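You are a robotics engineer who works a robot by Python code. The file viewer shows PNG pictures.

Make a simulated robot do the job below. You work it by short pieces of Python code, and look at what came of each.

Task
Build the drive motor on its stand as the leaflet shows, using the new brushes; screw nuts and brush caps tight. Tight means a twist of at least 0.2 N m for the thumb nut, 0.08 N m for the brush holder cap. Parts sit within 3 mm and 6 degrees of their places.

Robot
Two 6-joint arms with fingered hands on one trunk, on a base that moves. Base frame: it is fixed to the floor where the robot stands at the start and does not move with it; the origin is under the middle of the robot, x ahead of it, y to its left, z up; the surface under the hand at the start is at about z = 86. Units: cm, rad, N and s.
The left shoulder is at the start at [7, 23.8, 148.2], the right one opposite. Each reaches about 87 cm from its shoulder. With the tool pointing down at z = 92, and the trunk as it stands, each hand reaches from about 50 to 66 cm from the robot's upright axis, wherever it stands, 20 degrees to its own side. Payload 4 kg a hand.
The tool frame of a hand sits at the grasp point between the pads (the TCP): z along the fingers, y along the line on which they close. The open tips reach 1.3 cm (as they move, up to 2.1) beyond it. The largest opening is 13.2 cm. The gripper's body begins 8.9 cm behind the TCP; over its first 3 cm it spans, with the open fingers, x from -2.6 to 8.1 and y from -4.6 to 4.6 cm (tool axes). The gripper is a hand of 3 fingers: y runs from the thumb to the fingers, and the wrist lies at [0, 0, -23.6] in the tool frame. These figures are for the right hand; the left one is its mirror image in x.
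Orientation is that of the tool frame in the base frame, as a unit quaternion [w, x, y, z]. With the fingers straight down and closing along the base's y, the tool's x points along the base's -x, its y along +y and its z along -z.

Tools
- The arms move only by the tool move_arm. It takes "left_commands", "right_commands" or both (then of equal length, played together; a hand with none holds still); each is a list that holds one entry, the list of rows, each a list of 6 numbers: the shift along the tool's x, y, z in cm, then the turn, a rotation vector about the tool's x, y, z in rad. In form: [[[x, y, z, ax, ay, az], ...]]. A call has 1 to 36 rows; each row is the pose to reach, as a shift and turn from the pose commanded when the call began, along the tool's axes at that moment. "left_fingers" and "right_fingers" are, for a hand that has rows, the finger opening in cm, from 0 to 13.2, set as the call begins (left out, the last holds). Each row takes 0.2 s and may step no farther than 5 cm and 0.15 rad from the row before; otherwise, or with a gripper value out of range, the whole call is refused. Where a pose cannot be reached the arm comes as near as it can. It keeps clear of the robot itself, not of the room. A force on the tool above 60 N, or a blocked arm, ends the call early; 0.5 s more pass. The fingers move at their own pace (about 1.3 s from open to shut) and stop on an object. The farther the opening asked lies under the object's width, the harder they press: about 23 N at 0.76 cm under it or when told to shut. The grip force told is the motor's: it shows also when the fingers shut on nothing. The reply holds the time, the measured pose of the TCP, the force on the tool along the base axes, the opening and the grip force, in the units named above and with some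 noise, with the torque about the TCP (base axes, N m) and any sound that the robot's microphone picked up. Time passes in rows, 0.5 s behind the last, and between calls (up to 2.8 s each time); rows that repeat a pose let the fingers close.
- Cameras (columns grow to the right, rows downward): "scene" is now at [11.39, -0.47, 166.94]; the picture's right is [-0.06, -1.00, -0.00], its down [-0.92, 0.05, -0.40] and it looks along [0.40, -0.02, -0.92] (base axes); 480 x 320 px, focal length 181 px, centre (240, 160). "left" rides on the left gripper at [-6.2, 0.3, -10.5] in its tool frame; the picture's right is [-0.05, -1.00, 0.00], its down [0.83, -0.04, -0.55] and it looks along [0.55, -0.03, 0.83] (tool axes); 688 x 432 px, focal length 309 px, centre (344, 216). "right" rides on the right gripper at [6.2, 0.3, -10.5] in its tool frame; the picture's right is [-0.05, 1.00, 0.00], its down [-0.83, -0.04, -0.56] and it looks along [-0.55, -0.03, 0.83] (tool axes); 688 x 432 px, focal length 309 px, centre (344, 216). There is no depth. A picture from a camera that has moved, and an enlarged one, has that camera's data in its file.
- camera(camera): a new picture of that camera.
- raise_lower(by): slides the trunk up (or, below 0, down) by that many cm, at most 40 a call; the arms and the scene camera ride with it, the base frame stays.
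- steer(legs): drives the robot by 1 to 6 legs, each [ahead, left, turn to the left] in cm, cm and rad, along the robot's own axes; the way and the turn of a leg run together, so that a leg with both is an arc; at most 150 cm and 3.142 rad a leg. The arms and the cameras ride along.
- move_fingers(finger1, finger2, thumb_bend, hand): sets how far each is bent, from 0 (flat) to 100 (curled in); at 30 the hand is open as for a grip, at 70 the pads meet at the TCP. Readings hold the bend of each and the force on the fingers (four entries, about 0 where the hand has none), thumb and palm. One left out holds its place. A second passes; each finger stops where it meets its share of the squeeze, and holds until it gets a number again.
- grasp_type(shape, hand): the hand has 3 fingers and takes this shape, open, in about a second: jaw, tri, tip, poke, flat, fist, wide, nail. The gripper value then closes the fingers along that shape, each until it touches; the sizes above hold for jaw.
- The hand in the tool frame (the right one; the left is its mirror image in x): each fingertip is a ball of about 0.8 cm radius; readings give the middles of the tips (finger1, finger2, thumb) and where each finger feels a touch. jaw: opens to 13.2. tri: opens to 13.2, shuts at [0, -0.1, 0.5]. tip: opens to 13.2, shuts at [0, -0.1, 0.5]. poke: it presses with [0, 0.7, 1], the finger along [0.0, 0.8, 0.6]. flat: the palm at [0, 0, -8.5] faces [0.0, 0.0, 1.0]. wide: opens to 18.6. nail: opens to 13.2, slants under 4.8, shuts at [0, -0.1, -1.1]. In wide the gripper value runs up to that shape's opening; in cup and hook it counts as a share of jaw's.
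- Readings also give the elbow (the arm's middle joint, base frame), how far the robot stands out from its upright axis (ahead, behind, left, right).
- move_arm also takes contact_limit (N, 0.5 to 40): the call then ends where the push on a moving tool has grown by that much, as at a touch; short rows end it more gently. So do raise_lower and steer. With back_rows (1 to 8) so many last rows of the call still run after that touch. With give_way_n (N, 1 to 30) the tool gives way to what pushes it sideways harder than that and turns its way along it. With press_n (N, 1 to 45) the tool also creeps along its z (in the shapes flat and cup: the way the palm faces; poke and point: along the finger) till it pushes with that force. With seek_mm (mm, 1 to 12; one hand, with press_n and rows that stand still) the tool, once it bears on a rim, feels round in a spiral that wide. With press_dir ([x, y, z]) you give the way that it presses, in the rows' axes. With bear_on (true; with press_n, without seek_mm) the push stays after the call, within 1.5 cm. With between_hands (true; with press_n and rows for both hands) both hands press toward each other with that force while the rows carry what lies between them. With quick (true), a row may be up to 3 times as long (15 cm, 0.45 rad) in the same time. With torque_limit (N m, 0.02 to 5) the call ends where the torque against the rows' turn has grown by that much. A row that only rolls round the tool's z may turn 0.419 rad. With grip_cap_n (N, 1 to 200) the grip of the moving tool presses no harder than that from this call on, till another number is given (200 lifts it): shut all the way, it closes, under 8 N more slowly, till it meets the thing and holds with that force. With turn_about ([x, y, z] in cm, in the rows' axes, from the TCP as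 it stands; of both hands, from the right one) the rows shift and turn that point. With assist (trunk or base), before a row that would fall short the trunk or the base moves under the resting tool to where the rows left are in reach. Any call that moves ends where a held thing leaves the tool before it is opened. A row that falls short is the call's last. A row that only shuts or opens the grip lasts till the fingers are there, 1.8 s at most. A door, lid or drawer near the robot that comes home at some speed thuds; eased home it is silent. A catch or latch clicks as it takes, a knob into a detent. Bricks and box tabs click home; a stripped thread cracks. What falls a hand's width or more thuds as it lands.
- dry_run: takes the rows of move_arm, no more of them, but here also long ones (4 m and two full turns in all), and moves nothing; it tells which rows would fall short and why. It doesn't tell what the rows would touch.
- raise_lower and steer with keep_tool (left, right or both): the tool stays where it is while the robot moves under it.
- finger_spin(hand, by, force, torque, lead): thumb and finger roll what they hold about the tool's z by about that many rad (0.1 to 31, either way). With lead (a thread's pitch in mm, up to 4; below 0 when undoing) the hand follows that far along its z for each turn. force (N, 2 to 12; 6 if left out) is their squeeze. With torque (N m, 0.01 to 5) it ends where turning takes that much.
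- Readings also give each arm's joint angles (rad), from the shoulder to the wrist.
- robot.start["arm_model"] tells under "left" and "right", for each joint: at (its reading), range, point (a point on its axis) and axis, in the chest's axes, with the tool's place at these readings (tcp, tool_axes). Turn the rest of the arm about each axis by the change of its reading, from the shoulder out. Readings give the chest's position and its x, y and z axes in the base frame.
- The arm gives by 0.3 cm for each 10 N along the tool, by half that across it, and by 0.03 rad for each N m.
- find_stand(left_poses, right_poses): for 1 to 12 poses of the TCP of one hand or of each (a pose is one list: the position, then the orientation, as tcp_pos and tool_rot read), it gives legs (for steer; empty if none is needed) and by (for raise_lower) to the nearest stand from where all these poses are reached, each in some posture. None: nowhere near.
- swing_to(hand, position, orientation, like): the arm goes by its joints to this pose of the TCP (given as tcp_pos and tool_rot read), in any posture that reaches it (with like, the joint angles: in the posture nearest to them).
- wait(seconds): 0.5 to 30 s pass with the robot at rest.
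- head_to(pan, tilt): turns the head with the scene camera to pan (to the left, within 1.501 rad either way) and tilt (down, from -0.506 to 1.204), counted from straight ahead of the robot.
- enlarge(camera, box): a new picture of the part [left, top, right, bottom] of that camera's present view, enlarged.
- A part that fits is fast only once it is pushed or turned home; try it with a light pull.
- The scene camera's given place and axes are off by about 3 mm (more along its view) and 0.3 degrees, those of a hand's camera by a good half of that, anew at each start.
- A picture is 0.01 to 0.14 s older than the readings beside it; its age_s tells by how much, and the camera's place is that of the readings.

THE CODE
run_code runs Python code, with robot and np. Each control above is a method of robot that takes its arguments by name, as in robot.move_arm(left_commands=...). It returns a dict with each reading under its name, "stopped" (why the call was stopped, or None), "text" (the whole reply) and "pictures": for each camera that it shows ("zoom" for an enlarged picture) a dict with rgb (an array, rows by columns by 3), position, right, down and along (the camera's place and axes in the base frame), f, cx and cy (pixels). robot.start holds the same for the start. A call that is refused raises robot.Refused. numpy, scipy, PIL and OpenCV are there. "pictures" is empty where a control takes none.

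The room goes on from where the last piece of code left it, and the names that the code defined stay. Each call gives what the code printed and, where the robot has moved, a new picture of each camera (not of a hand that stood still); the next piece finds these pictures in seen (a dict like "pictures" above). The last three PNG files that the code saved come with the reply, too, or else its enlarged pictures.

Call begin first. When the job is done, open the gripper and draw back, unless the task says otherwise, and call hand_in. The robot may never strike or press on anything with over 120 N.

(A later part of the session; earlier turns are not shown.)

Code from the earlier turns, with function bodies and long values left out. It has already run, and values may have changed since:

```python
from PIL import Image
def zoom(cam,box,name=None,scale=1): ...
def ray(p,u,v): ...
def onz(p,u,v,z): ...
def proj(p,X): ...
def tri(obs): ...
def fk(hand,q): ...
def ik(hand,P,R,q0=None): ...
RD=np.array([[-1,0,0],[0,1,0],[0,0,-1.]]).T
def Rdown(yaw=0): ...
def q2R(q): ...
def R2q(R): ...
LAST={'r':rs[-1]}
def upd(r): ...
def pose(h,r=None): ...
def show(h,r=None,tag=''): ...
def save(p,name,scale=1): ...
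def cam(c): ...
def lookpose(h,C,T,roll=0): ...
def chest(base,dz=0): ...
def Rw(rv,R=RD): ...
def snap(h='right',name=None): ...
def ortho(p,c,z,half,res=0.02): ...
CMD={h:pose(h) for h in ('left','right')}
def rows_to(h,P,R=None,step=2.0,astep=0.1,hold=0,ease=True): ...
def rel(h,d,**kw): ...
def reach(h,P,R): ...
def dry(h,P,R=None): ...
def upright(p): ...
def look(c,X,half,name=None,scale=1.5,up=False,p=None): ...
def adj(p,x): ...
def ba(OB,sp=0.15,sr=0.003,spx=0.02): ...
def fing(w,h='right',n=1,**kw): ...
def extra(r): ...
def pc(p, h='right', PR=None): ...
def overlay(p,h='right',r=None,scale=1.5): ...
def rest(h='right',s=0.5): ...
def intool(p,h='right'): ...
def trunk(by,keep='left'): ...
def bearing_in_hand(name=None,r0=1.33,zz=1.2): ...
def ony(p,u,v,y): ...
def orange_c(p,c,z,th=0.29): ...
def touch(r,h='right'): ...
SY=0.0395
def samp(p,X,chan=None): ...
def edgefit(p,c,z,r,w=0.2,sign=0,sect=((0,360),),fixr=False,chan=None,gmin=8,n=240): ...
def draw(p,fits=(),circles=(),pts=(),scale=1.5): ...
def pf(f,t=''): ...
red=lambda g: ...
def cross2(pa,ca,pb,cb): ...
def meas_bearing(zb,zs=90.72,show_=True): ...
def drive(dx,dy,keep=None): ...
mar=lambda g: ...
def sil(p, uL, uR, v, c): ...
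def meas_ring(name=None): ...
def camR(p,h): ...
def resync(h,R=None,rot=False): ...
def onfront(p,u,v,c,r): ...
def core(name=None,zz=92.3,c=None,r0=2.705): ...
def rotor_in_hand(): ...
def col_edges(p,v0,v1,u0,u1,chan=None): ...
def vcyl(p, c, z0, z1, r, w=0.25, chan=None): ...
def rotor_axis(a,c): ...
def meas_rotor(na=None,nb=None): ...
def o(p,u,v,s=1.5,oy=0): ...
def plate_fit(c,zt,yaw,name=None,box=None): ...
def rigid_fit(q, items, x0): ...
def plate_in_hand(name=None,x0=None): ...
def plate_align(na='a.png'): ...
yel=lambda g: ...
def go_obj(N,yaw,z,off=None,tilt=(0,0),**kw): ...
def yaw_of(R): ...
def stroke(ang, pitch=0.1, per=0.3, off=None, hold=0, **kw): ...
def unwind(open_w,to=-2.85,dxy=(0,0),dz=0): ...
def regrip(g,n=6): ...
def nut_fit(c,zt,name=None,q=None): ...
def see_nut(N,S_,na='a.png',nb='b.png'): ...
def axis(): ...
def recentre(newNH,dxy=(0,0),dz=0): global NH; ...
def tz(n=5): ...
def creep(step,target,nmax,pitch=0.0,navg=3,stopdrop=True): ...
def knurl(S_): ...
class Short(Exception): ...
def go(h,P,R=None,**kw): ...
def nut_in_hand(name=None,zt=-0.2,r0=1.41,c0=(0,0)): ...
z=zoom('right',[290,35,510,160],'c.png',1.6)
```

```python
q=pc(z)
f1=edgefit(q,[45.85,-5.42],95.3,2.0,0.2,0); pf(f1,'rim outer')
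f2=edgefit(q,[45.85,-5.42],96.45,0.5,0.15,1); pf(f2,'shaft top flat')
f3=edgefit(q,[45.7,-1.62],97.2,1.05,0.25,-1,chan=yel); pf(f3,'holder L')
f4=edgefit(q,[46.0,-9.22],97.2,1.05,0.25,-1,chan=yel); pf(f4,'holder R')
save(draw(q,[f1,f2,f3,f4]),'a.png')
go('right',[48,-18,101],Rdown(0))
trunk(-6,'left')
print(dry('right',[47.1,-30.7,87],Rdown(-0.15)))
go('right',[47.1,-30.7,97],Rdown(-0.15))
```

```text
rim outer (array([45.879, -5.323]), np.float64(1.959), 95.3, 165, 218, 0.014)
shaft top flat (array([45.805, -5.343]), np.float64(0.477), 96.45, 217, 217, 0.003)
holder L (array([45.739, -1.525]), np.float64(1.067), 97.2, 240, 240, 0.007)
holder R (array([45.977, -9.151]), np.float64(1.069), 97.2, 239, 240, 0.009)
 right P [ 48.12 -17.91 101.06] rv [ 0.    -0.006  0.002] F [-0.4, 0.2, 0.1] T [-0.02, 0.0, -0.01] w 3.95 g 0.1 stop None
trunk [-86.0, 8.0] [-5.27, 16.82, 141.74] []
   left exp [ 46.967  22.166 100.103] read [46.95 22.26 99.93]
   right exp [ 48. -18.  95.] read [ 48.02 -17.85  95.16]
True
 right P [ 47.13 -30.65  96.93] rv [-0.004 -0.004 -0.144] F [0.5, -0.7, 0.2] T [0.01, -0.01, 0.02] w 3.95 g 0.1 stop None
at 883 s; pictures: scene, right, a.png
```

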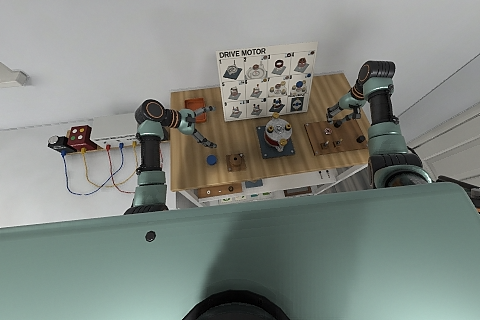

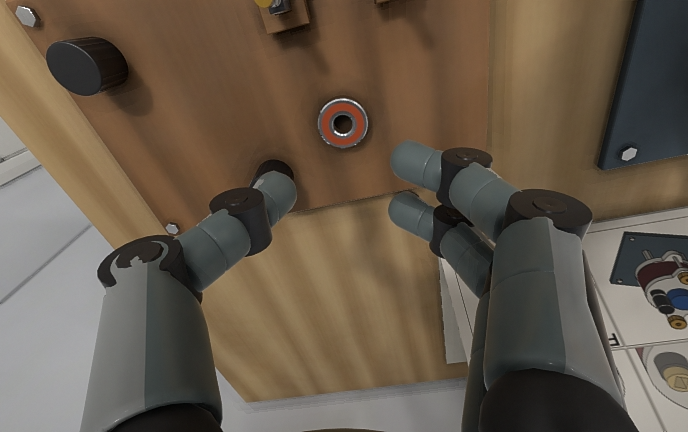

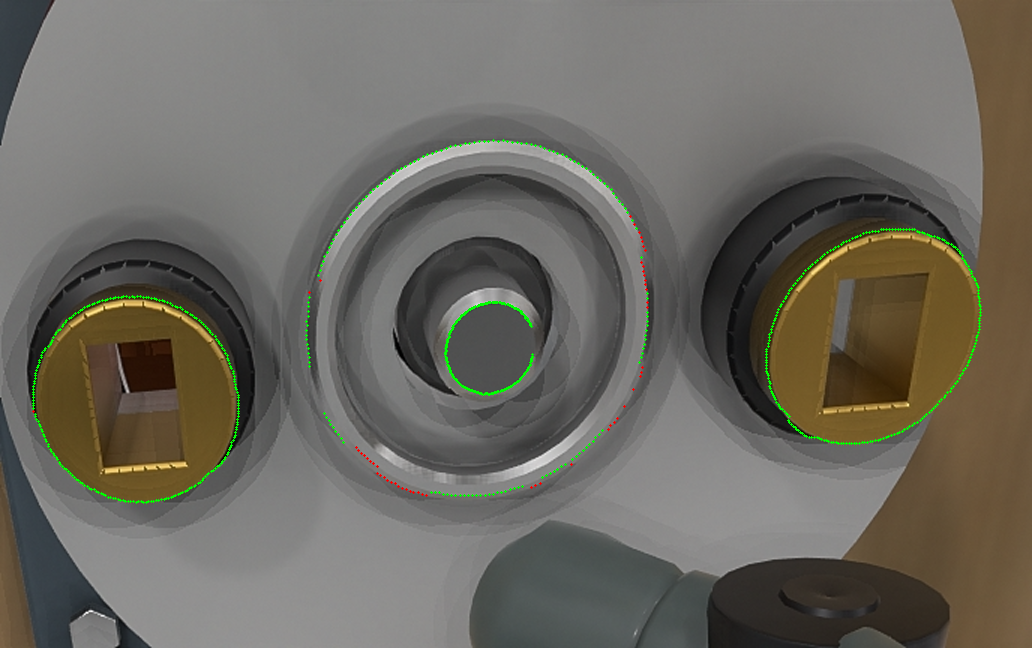

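```python
z=look('right',[47.1,-30.7,88],4); c=orange_c(pc(z),[47.1,-30.7],88.0); print(c[:2])
BR=c[0][:2]
r=upd(robot.grasp_type(shape='nail',hand='right')); print(extra(r))
fing(4.2,n=3,grip_cap_n=5)
go('right',[BR[0],BR[1],90.5],Rdown(-0.15))
upd(robot.wait(seconds=0.5))
z=look('right',[BR[0],BR[1],88],4,'a.png'); c=orange_c(pc(z),BR,88.0); print(c[:2])
```

```text
(array([ 46.962, -30.779,   1.34 ]), np.float64(0.0021844449760668816))
[]
  w 4.2 -> 4.02 g 0.2 tips [[1.17, 2.75, -1.11], [-1.26, 2.86, -1.13], [0.0, -3.01, -1.2]] ff [0.0, 0.0, 0.1, 0.0, 0.1, 0.1] F [0.0, -0.12, -0.05] None []
 right P [ 46.96 -30.55  90.61] rv [-0.006 -0.006 -0.144] F [-0.1, -0.1, -0.5] T [0.02, -0.04, 0.04] w 4.14 g 0.0 stop None
(array([ 46.989, -30.931,   1.338]), np.float64(0.003095763342072014))
at 889 s; pictures: scene, right, a.png
```

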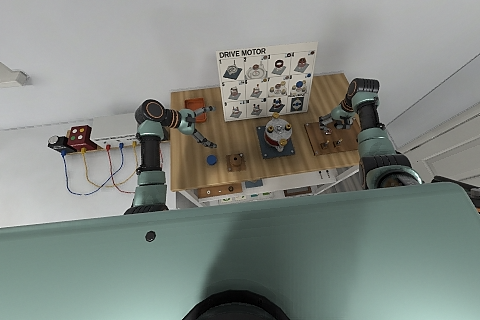

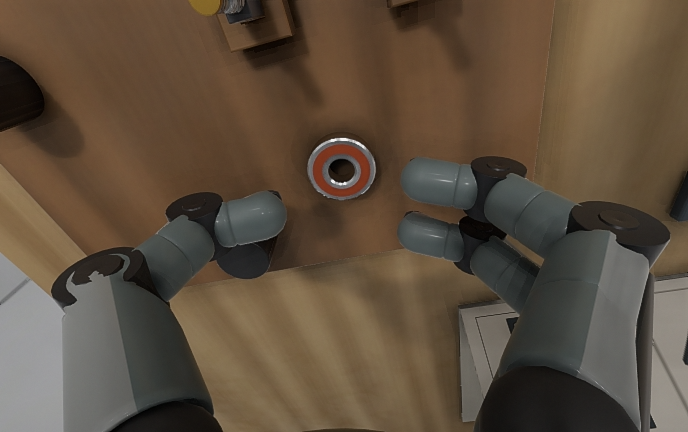

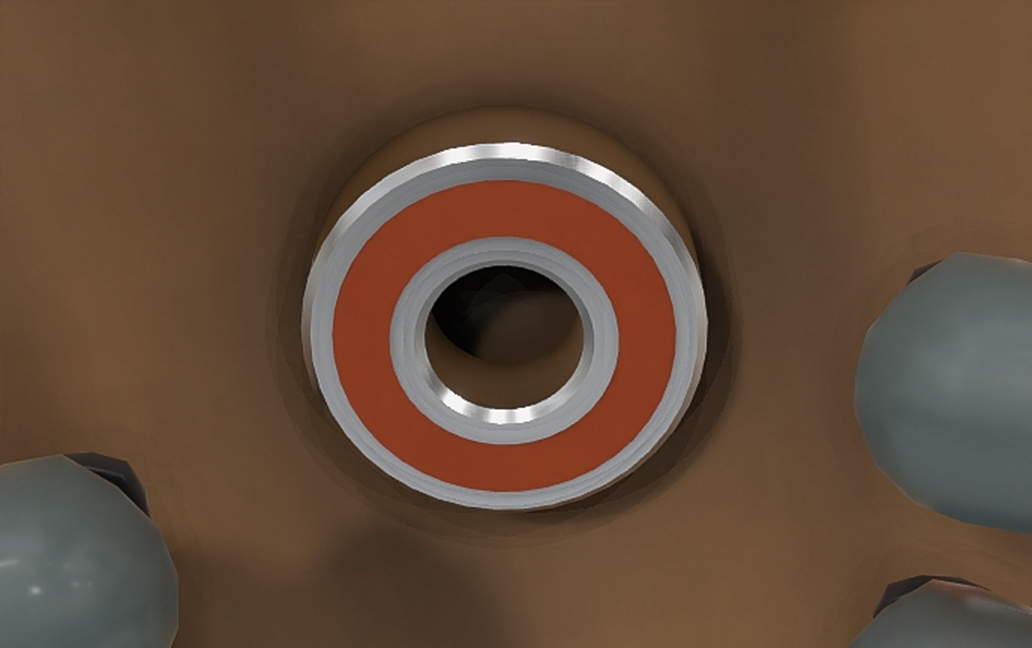

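```python
BR=c[0][:2]
go('right',[BR[0],BR[1]-0.0,88.0],step=0.6,contact_limit=5)
upd(robot.wait(seconds=0.5))
z=look('right',[BR[0],BR[1],88],4); c=orange_c(pc(z),BR,88.0); print(c[:2])
BR=c[0][:2]
r=go('right',[BR[0],BR[1],86.5],step=0.15,contact_limit=3)
print(extra(r))
resync('right')
print(bearing_in_hand('a.png',r0=1.34,zz=1.2))
```

```text
right P [ 47.23 -30.73  87.97] rv [-0.006 -0.006 -0.144] F [1.0, 0.6, -0.5] T [0.0, -0.01, -0.01] w 4.14 g 0.1 stop None
(array([ 46.88 , -30.949,   1.341]), np.float64(0.004316755411816303))
 right P [ 47.08 -30.74  86.95] rv [-0.004 -0.006 -0.144] F [-0.4, -0.5, 2.2] T [0.02, 0.04, -0.04] w 4.12 g 0.1 stop stopped in row 15 (right hand): the force on the tool changed by as much as was asked; the commanded pose now lies on the row's line, as far along as the tool got
["stopped in row 15 (right hand): the force on the tool changed by as much as was asked; the commanded pose now lies on the row's line, as far along as the tool got"]
resync right [ 47.11  -30.756  86.954] was [ 46.914 -30.943  86.965] tcp-cam [-0.039  0.073  0.012] rot err [-0.004 -0.006  0.006] [-0.005 -0.005  0.007]
[-0.018  0.008  1.144]
at 895 s; pictures: scene, right, a.png
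```

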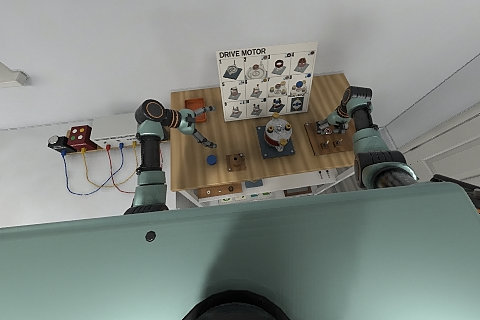

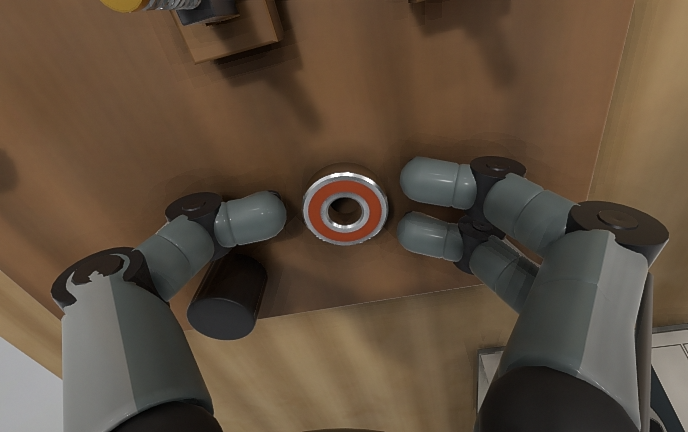

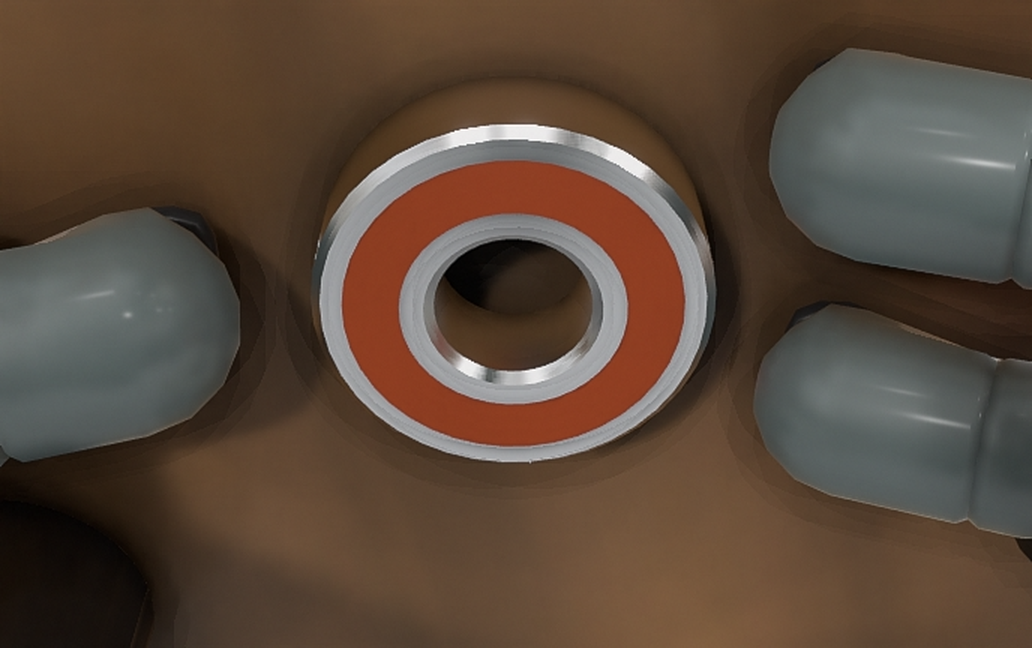

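```python
r=upd(robot.move_arm(right_commands=[[[0]*6]*3],press_n=3)); show('right'); print(extra(r))
r=fing(0,n=8,grip_cap_n=5,press_n=3); print(touch(r))
resync('right')
print(bearing_in_hand(None,r0=1.34,zz=1.2))
rel('right',[0,0,1.6],step=0.4)
upd(robot.wait(seconds=0.5)); print(LAST['r']['right_finger forces'],LAST['r']['right_fingertips'])
print(bearing_in_hand('a.png',r0=1.34,zz=1.2))
```

```text
right P [ 47.09 -30.7   86.98] rv [-0.004 -0.006 -0.144] F [-0.42, -1.01, 3.03] T [0.08, -0.03, 0.0] w 4.12 g 0.1 stop None
[]
  w 0 -> 2.4 g 5.8 tips [[1.15, 1.83, -0.99], [-1.22, 1.94, -1.14], [0.03, -2.23, -1.19]] ff [4.5, 4.0, 0.0, 0.0, 5.3, 0.0] F [0.27, 0.62, 3.0] None []
[[1.0, 1.48, -0.69], [-0.9, 1.48, -0.82], [-0.02, -1.61, -1.18]]
resync right [ 47.054 -30.823  86.895] was [ 47.11  -30.756  86.954] tcp-cam [0.032 0.026 0.031] rot err [-0.004 -0.006  0.006] [-0.007 -0.005  0.007]
[-0.047 -0.1    1.22 ]
 right P [ 47.16 -30.7   88.39] rv [-0.006 -0.006 -0.142] F [0.5, -0.3, 0.0] T [-0.01, 0.01, 0.0] w 2.38 g 4.6 stop None
[2.4, 2.3, 0.0, 0.0, 4.6, 0.1] [[1.15, 1.83, -0.99], [-1.22, 1.94, -1.14], [0.03, -2.23, -1.19]]
[-0.044 -0.092  1.192]
at 901 s; pictures: scene, right, a.png
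```

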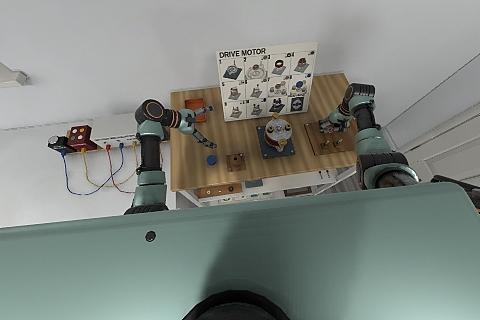

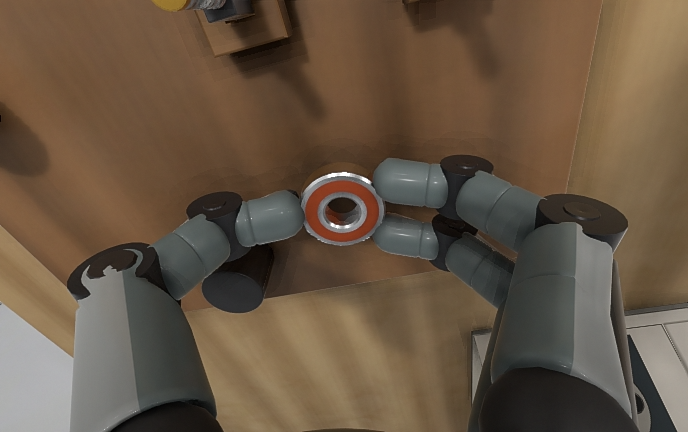

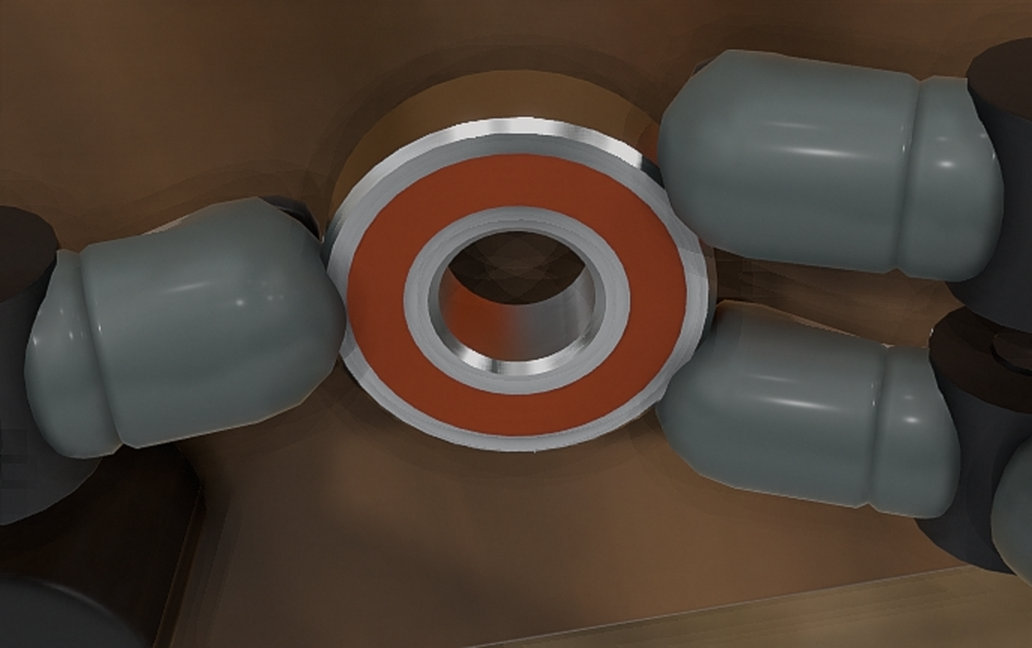

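```python
rel('right',[0,0,6.6],step=0.8)
print(bearing_in_hand(None,r0=1.34,zz=1.2))
trunk(6,'left')
print(CMD['right'][0])
YB=SY-np.pi/2
print(dry('right',[45.83,-5.34,100],Rdown(YB)))
go('right',[46.5,-18,100.5],Rdown(-0.8),step=1.5,astep=0.1)
go('right',[45.83,-5.34,100],Rdown(YB),step=1.5,astep=0.1)
upd(robot.wait(seconds=0.5)); resync('right')
print(bearing_in_hand('a.png',r0=1.34,zz=1.2))
z=look('left',[45.85,-5.4,98],8,'b.png',up=True)
```

```text
right P [ 47.14 -30.63  94.85] rv [-0.006 -0.004 -0.144] F [-0.2, 0.3, -0.2] T [0.0, 0.03, 0.0] w 2.37 g 4.5 stop None
[-0.046 -0.093  1.186]
trunk [-92.3, 1.7] [-5.35, 16.71, 147.51] []
   left exp [ 46.967  22.166 100.103] read [47.03 22.31 99.9 ]
   right exp [ 47.054 -30.823 101.095] read [ 47.23 -30.71 100.91]
[ 47.054 -30.823 101.095]
True
 right P [ 46.54 -18.02 100.24] rv [-0.004 -0.006 -0.793] F [0.4, 0.5, -0.4] T [0.0, -0.02, 0.02] w 2.38 g 4.8 stop None
 right P [45.85 -5.27 99.75] rv [ 0.     0.    -1.526] F [-0.1, -0.1, 0.0] T [-0.02, -0.02, 0.0] w 2.36 g 4.9 stop None
resync right [45.886 -5.306 99.747] was [ 45.83  -5.34 100.  ] tcp-cam [-0.032  0.052  0.027] rot err [ 0.    -0.003  0.007] [-0.001 -0.001  0.008]
[ 0.012 -0.125  1.075]
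at 914 s; pictures: scene, right, a.png, b.png
```

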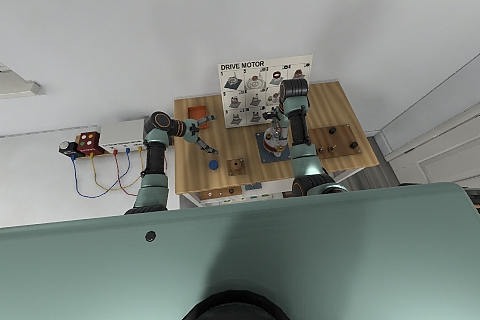

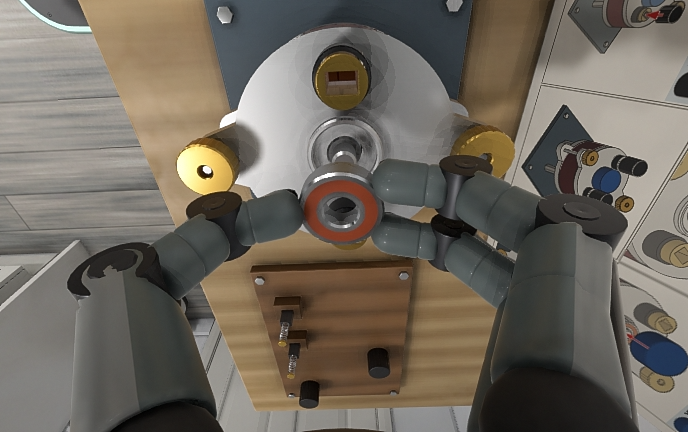

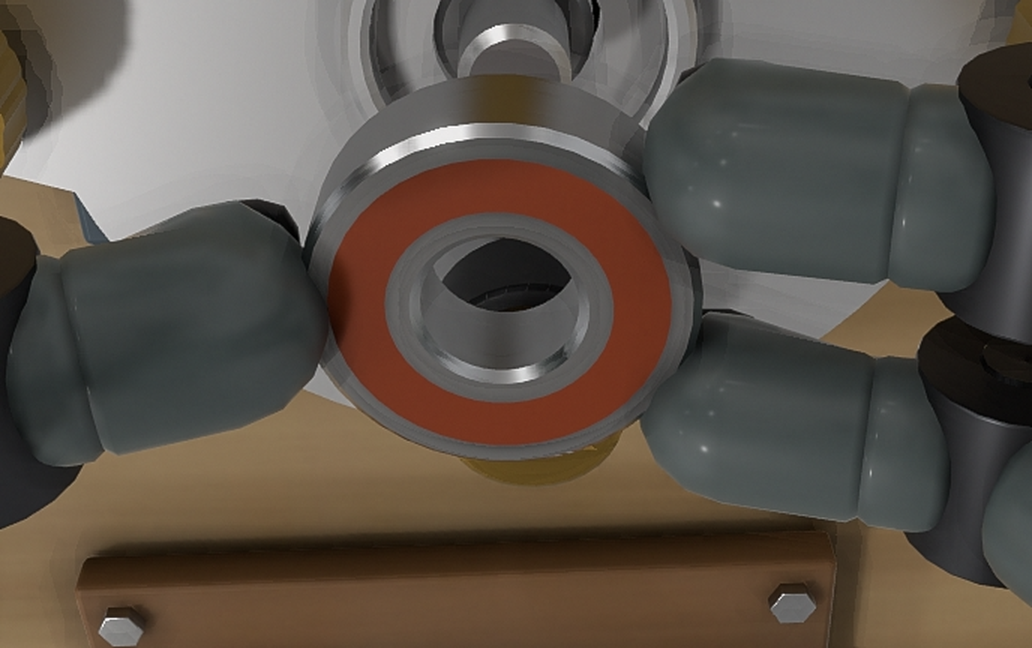

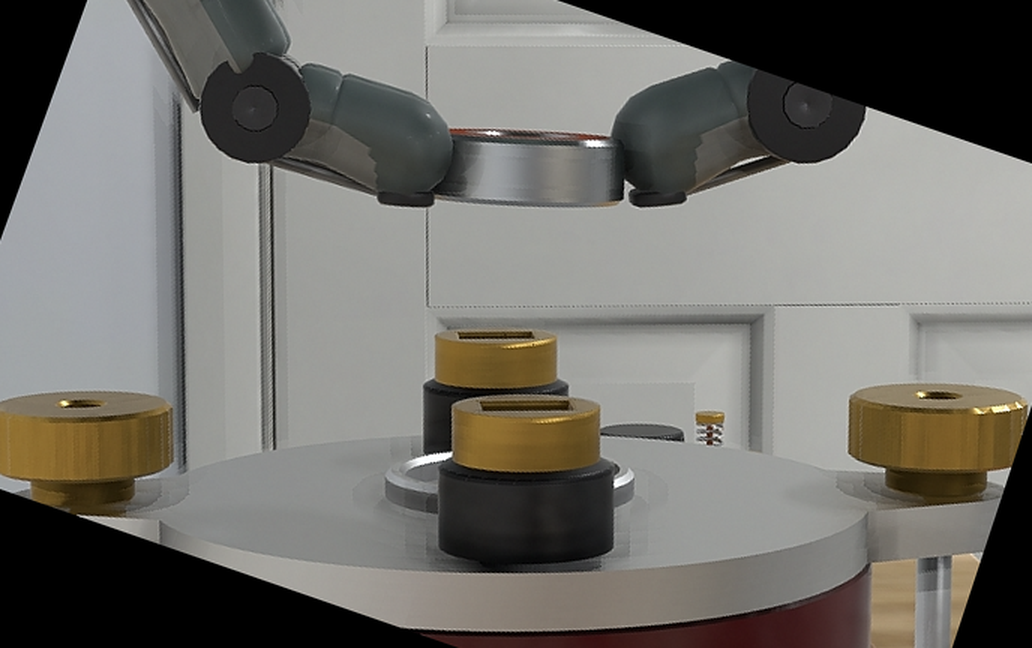

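```python
def bih(name=None,zz=1.19,r0=1.34):
    z=zoom('right',[284,160,404,255]); q=intool(z)
    f=edgefit(q,[-0.04,-0.1],zz,1.34,0.12,-1,chan=red)
    o_=q['position']; X=o_+(np.r_[f['c'],zz]-o_)*r0/f['r']
    print('bearing',X,'raw',f['c'],f['r'],f['n'],f['N'],f['sd'])
    if name: save(draw(q,[f]),name)
    return X,f
X,f=bih('a.png')
z=zoom('right',[170,30,520,230]); q=pc(z)
fa=edgefit(q,[45.74,-1.55],97.2,1.06,0.25,-1,chan=yel); pf(fa,'holder L')
z2=zoom('right',[290,105,400,180]); q2=pc(z2)
fb=edgefit(q2,[45.86,-5.34],95.3,1.97,0.2,0,sect=((0,180),)); pf(fb,'rim')
fc=edgefit(q2,[45.83,-5.34],96.45,0.477,0.15,1,sect=((10,170),),fixr=True); pf(fc,'shaft')
save(draw(q2,[fb,fc]),'b.png')
B=CMD['right'][1]@RD.T; print('bearing world',CMD['right'][0]+B@X)
```

```text
bearing [-0.094 -0.129  1.229] raw [-0.068 -0.131] 1.3454860922032517 240 240 0.013322178613892845
holder L (array([45.82 , -1.473]), np.float64(1.077), 97.2, 220, 240, 0.012)
rim (array([45.92 , -5.396]), np.float64(1.991), 95.3, 91, 98, 0.007)
shaft (array([45.872, -5.301]), 0.477, 96.45, 107, 107, 0.003)
bearing world [ 45.753  -5.218 100.975]
at 914 s; pictures: a.png, b.png
```

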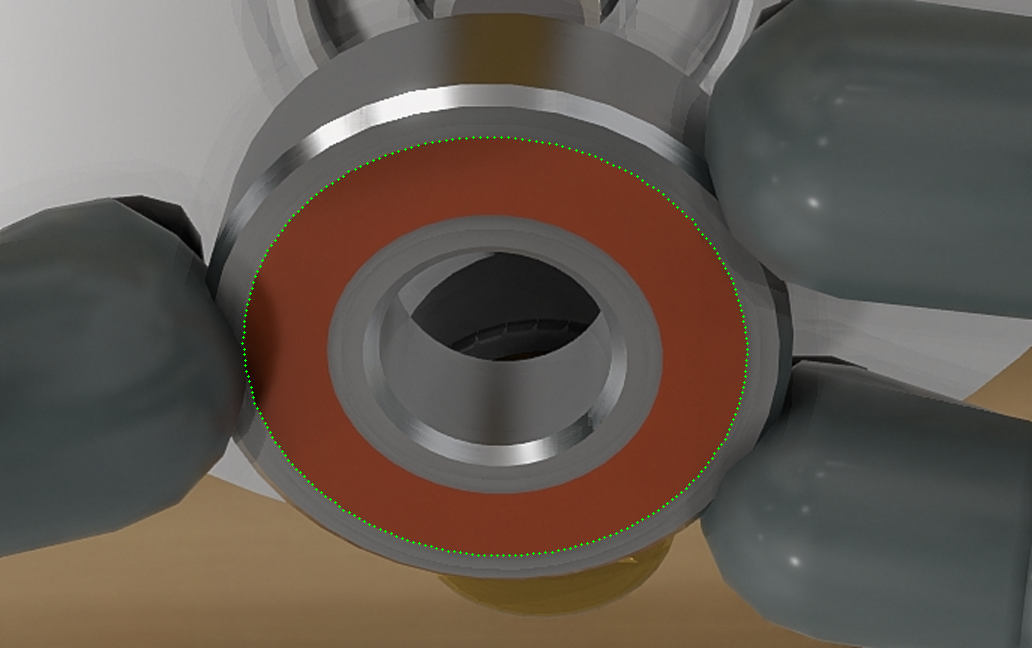

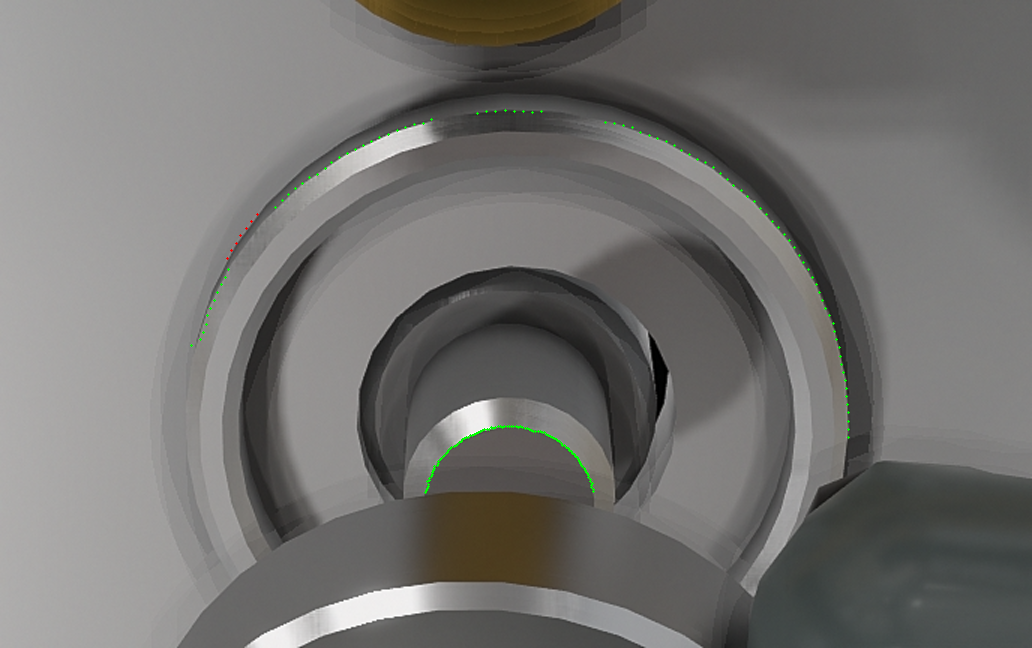

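```python
go('right',CMD['right'][0]+[0.14,-0.11,-2.9],step=0.5,contact_limit=3)
upd(robot.wait(seconds=0.5))
X,f=bih()
z2=zoom('right',[270,110,420,250]); q2=pc(z2)
fb=edgefit(q2,[45.9,-5.34],95.3,1.97,0.2,0,sect=((30,150),)); pf(fb,'rim')
z=zoom('right',[280,20,410,130]); q=pc(z)
fa=edgefit(q,[45.8,-1.5],97.2,1.06,0.25,-1,chan=yel); pf(fa,'holder L')
save(draw(q2,[fb]),'a.png')
B=CMD['right'][1]@RD.T; print('bearing world',CMD['right'][0]+B@X)
z=look('left',[45.85,-5.4,97],7,'b.png',up=True)
```

```text
right P [45.96 -5.34 97.02] rv [ 0.002 -0.002 -1.524] F [0.1, -0.2, 0.0] T [0.01, -0.01, 0.0] w 2.28 g 4.9 stop None
bearing [-0.141 -0.076  1.287] raw [-0.078 -0.08 ] 1.3538564493592198 240 240 0.005699319067278635
rim (array([45.985, -5.436]), np.float64(2.024), 95.3, 73, 79, 0.004)
holder L (array([45.883, -1.468]), np.float64(1.072), 97.2, 195, 206, 0.012)
bearing world [45.944 -5.278 98.134]
at 917 s; pictures: scene, right, a.png, b.png
```

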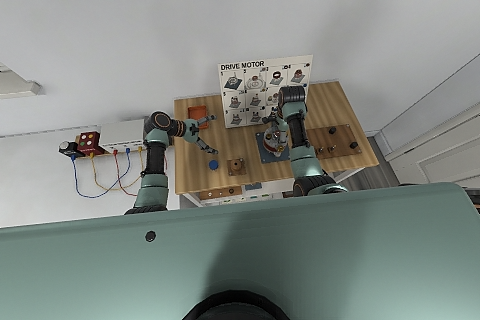

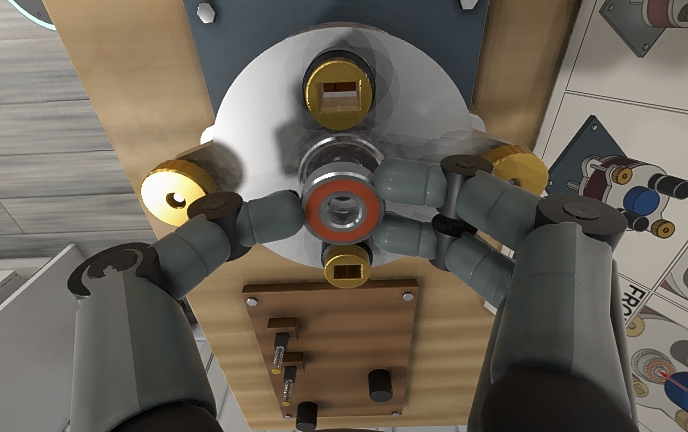

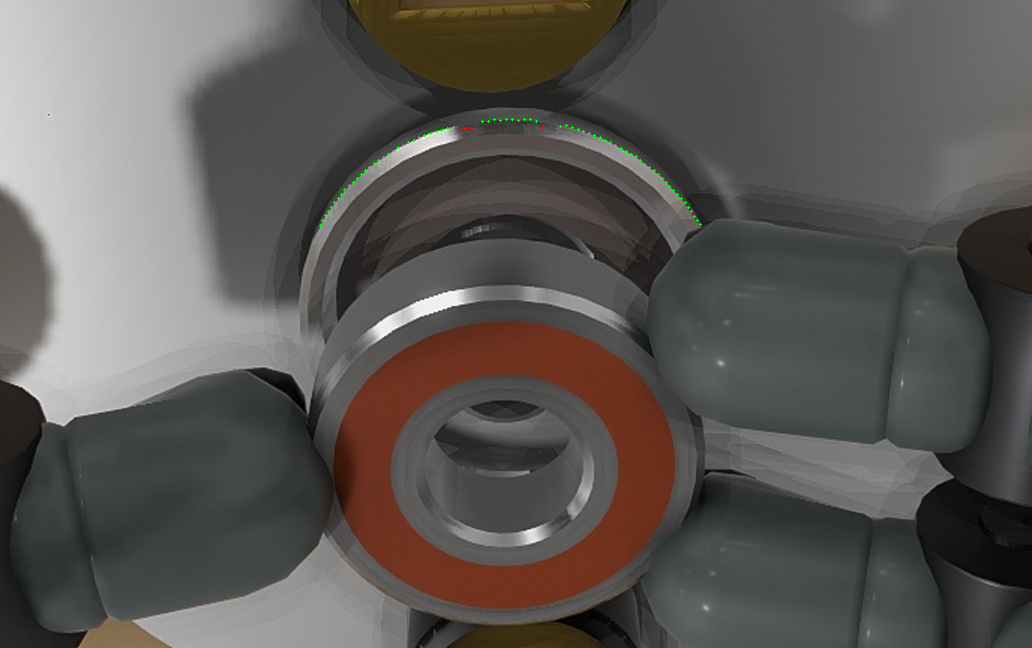

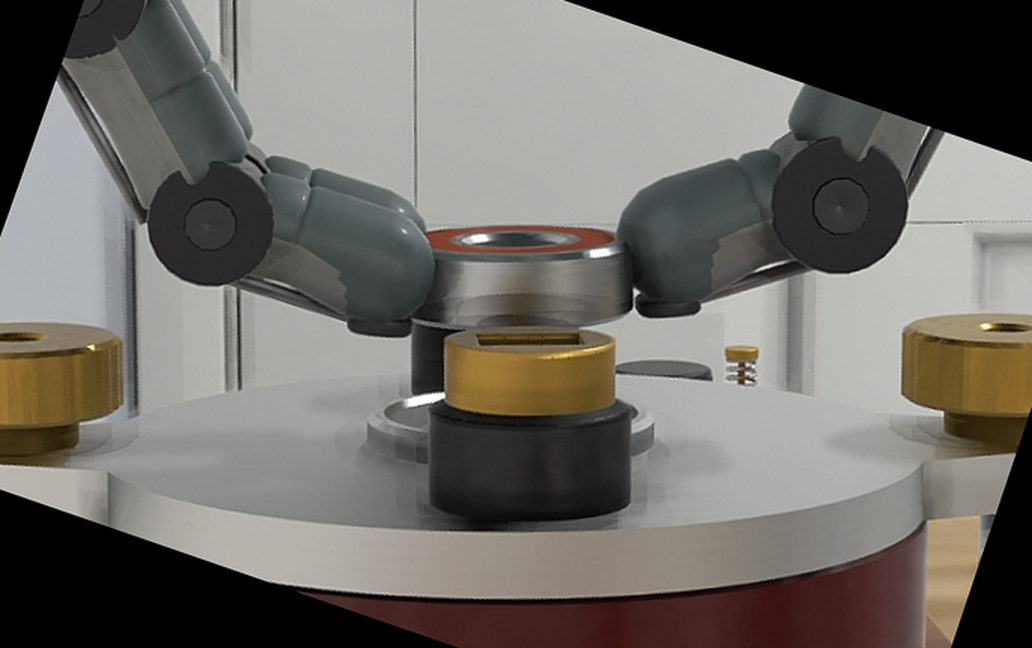

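```python
r=rel('right',[0.02,0,-0.9],step=0.1,contact_limit=1.8)
print(LAST['r']['right_finger forces'],LAST['r']['right_fingertips'])
upd(robot.wait(seconds=0.5)); print(LAST['r']['right_mean force'])
X,f=bih('a.png')
z=look('left',[45.85,-5.4,97],7,'b.png',up=True)
```

```text
right P [46.03 -5.4  95.89] rv [ 0.002 -0.002 -1.524] F [-0.5, 0.1, -0.8] T [0.0, 0.02, 0.04] w 2.36 g 5.2 stop None
[3.1, 2.6, 0.0, 0.0, 5.3, 0.0] [[1.17, 1.9, -1.01], [-1.18, 1.86, -1.15], [0.02, -2.34, -1.23]]
[-0.18, 0.56, -0.25]
bearing [-0.088 -0.118  1.225] raw [-0.065 -0.12 ] 1.3449707939265445 240 240 0.00747283218007825
at 920 s; pictures: scene, right, a.png, b.png
```

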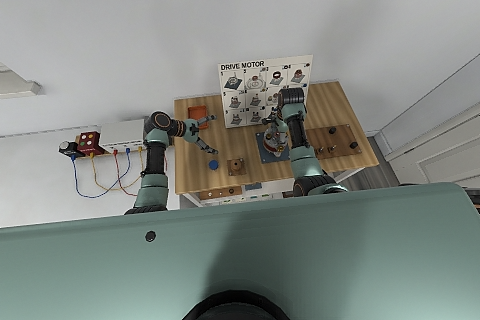

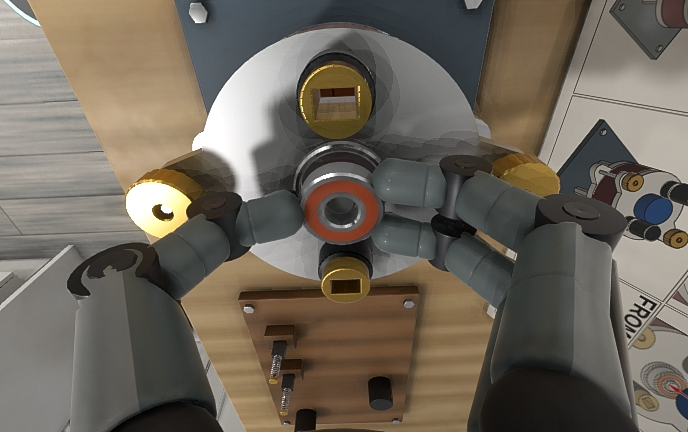

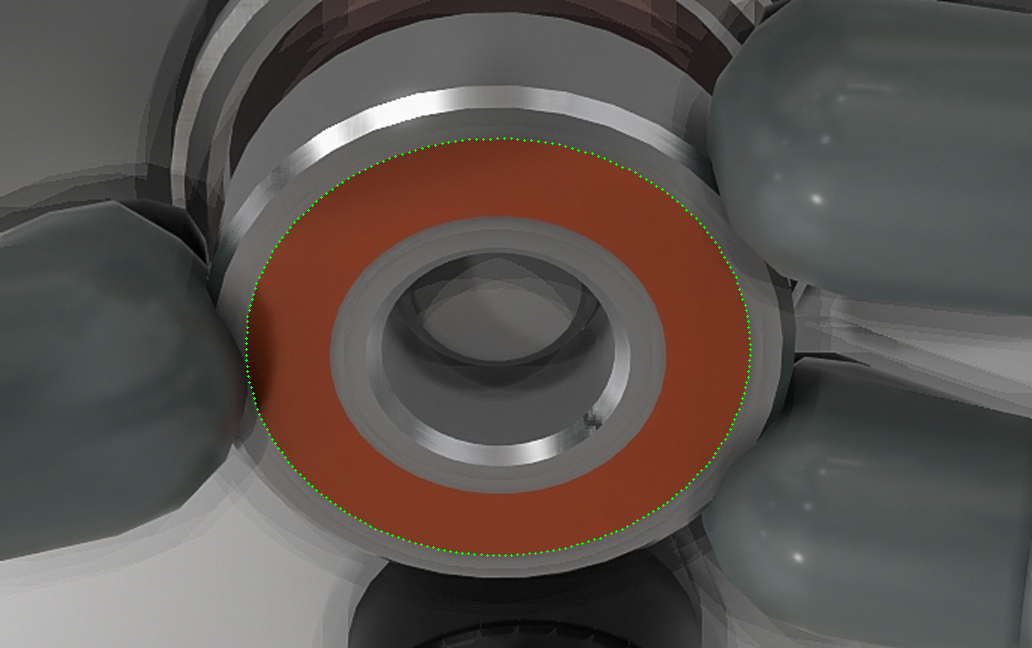

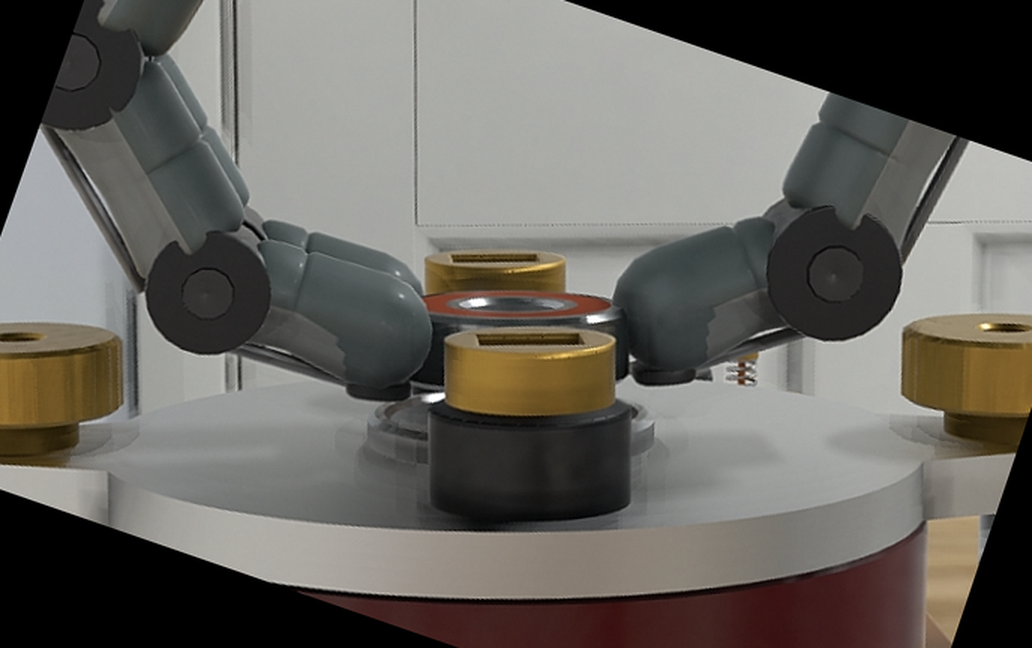

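```python
r=rel('right',[0.0,0,-0.8],step=0.1,contact_limit=2.0)
print(LAST['r']['right_finger forces'],LAST['r']['right_fingertips'],touch(r))
upd(robot.wait(seconds=0.5)); print(LAST['r']['right_mean force'],CMD['right'][0])
X,f=bih('a.png')
z=look('left',[45.85,-5.4,97],7,'b.png',up=True)
```

```text
right P [46.03 -5.34 95.49] rv [ 0.     0.    -1.524] F [0.0, 0.0, 0.7] T [-0.01, 0.01, -0.01] w 2.37 g 4.8 stop stopped in row 10 (right hand): the force on the tool changed by as much as was asked; the commanded pose now lies on the row's line, as far along as the tool got
[2.9, 2.9, 0.0, 0.0, 5.1, 0.0] [[1.17, 1.9, -1.01], [-1.22, 1.8, -1.1], [0.02, -2.34, -1.23]] [[0.87, 1.29, -0.92], [-0.79, 1.32, -0.98], [-0.03, -1.66, -1.18]]
[0.41, -0.09, 0.47] [46.046 -5.416 95.49 ]
bearing [-0.107 -0.124  1.275] raw [-0.051 -0.128] 1.3521144714559308 240 240 0.004614912600149732
at 923 s; pictures: scene, right, a.png, b.png
```

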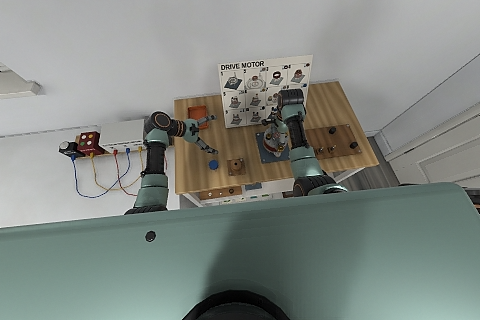

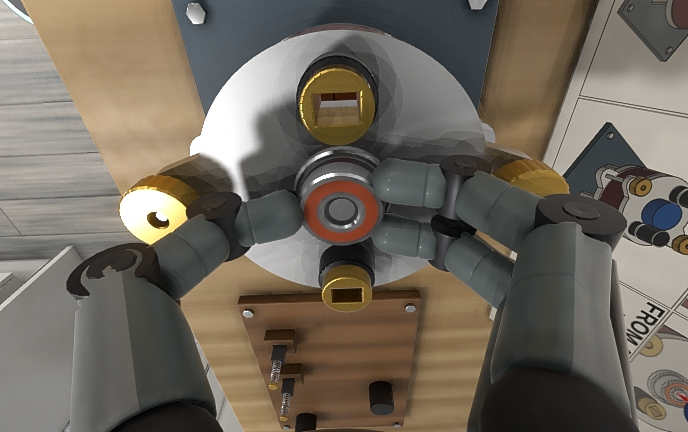

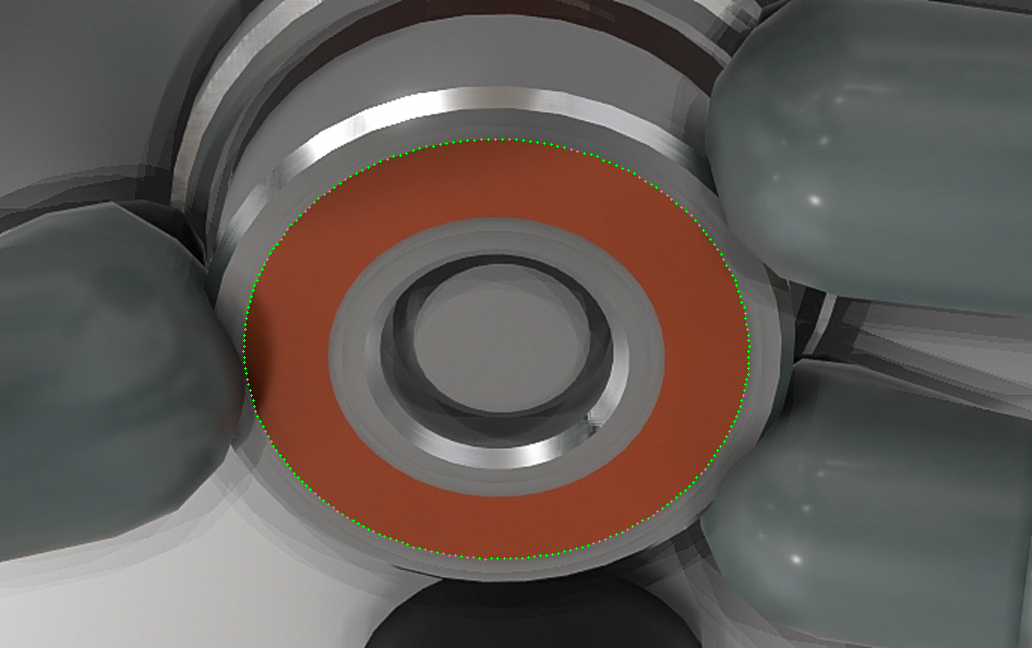

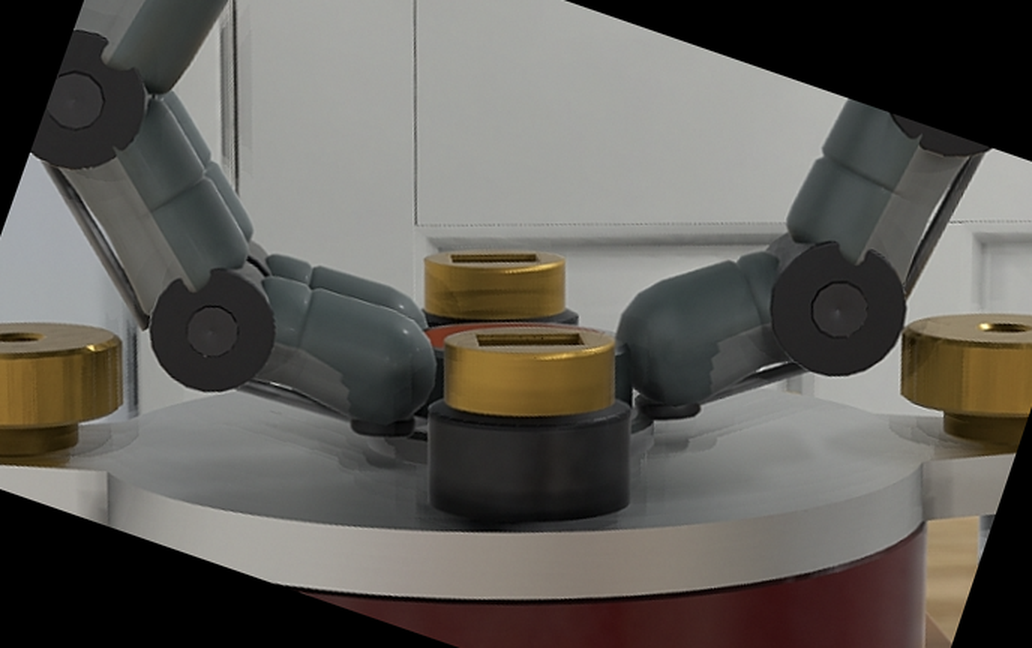

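```python
rel('right',[0.0,0,0.2],step=0.2)
r=fing(2.8,n=5)
upd(robot.wait(seconds=0.5))
X,f=bih('a.png',zz=0.7)
z=look('left',[45.85,-5.4,97],7,'b.png',up=True)
```

```text
right P [45.98 -5.43 95.56] rv [ 0.002 -0.002 -1.524] F [1.4, 0.9, -0.5] T [0.01, 0.01, 0.0] w 2.37 g 4.6 stop None
  w 2.8 -> 2.74 g 0.1 tips [[1.24, 2.15, -1.19], [-1.18, 2.1, -1.15], [0.02, -2.44, -1.21]] ff [0.1, 0.0, 0.0, 0.1, 0.0, 0.1] F [0.52, 0.11, -0.32] None []
bearing [-0.182 -0.015  0.755] raw [-0.149 -0.017] 1.347429017026154 240 240 0.002632234766156656
at 926 s; pictures: scene, right, a.png, b.png
```

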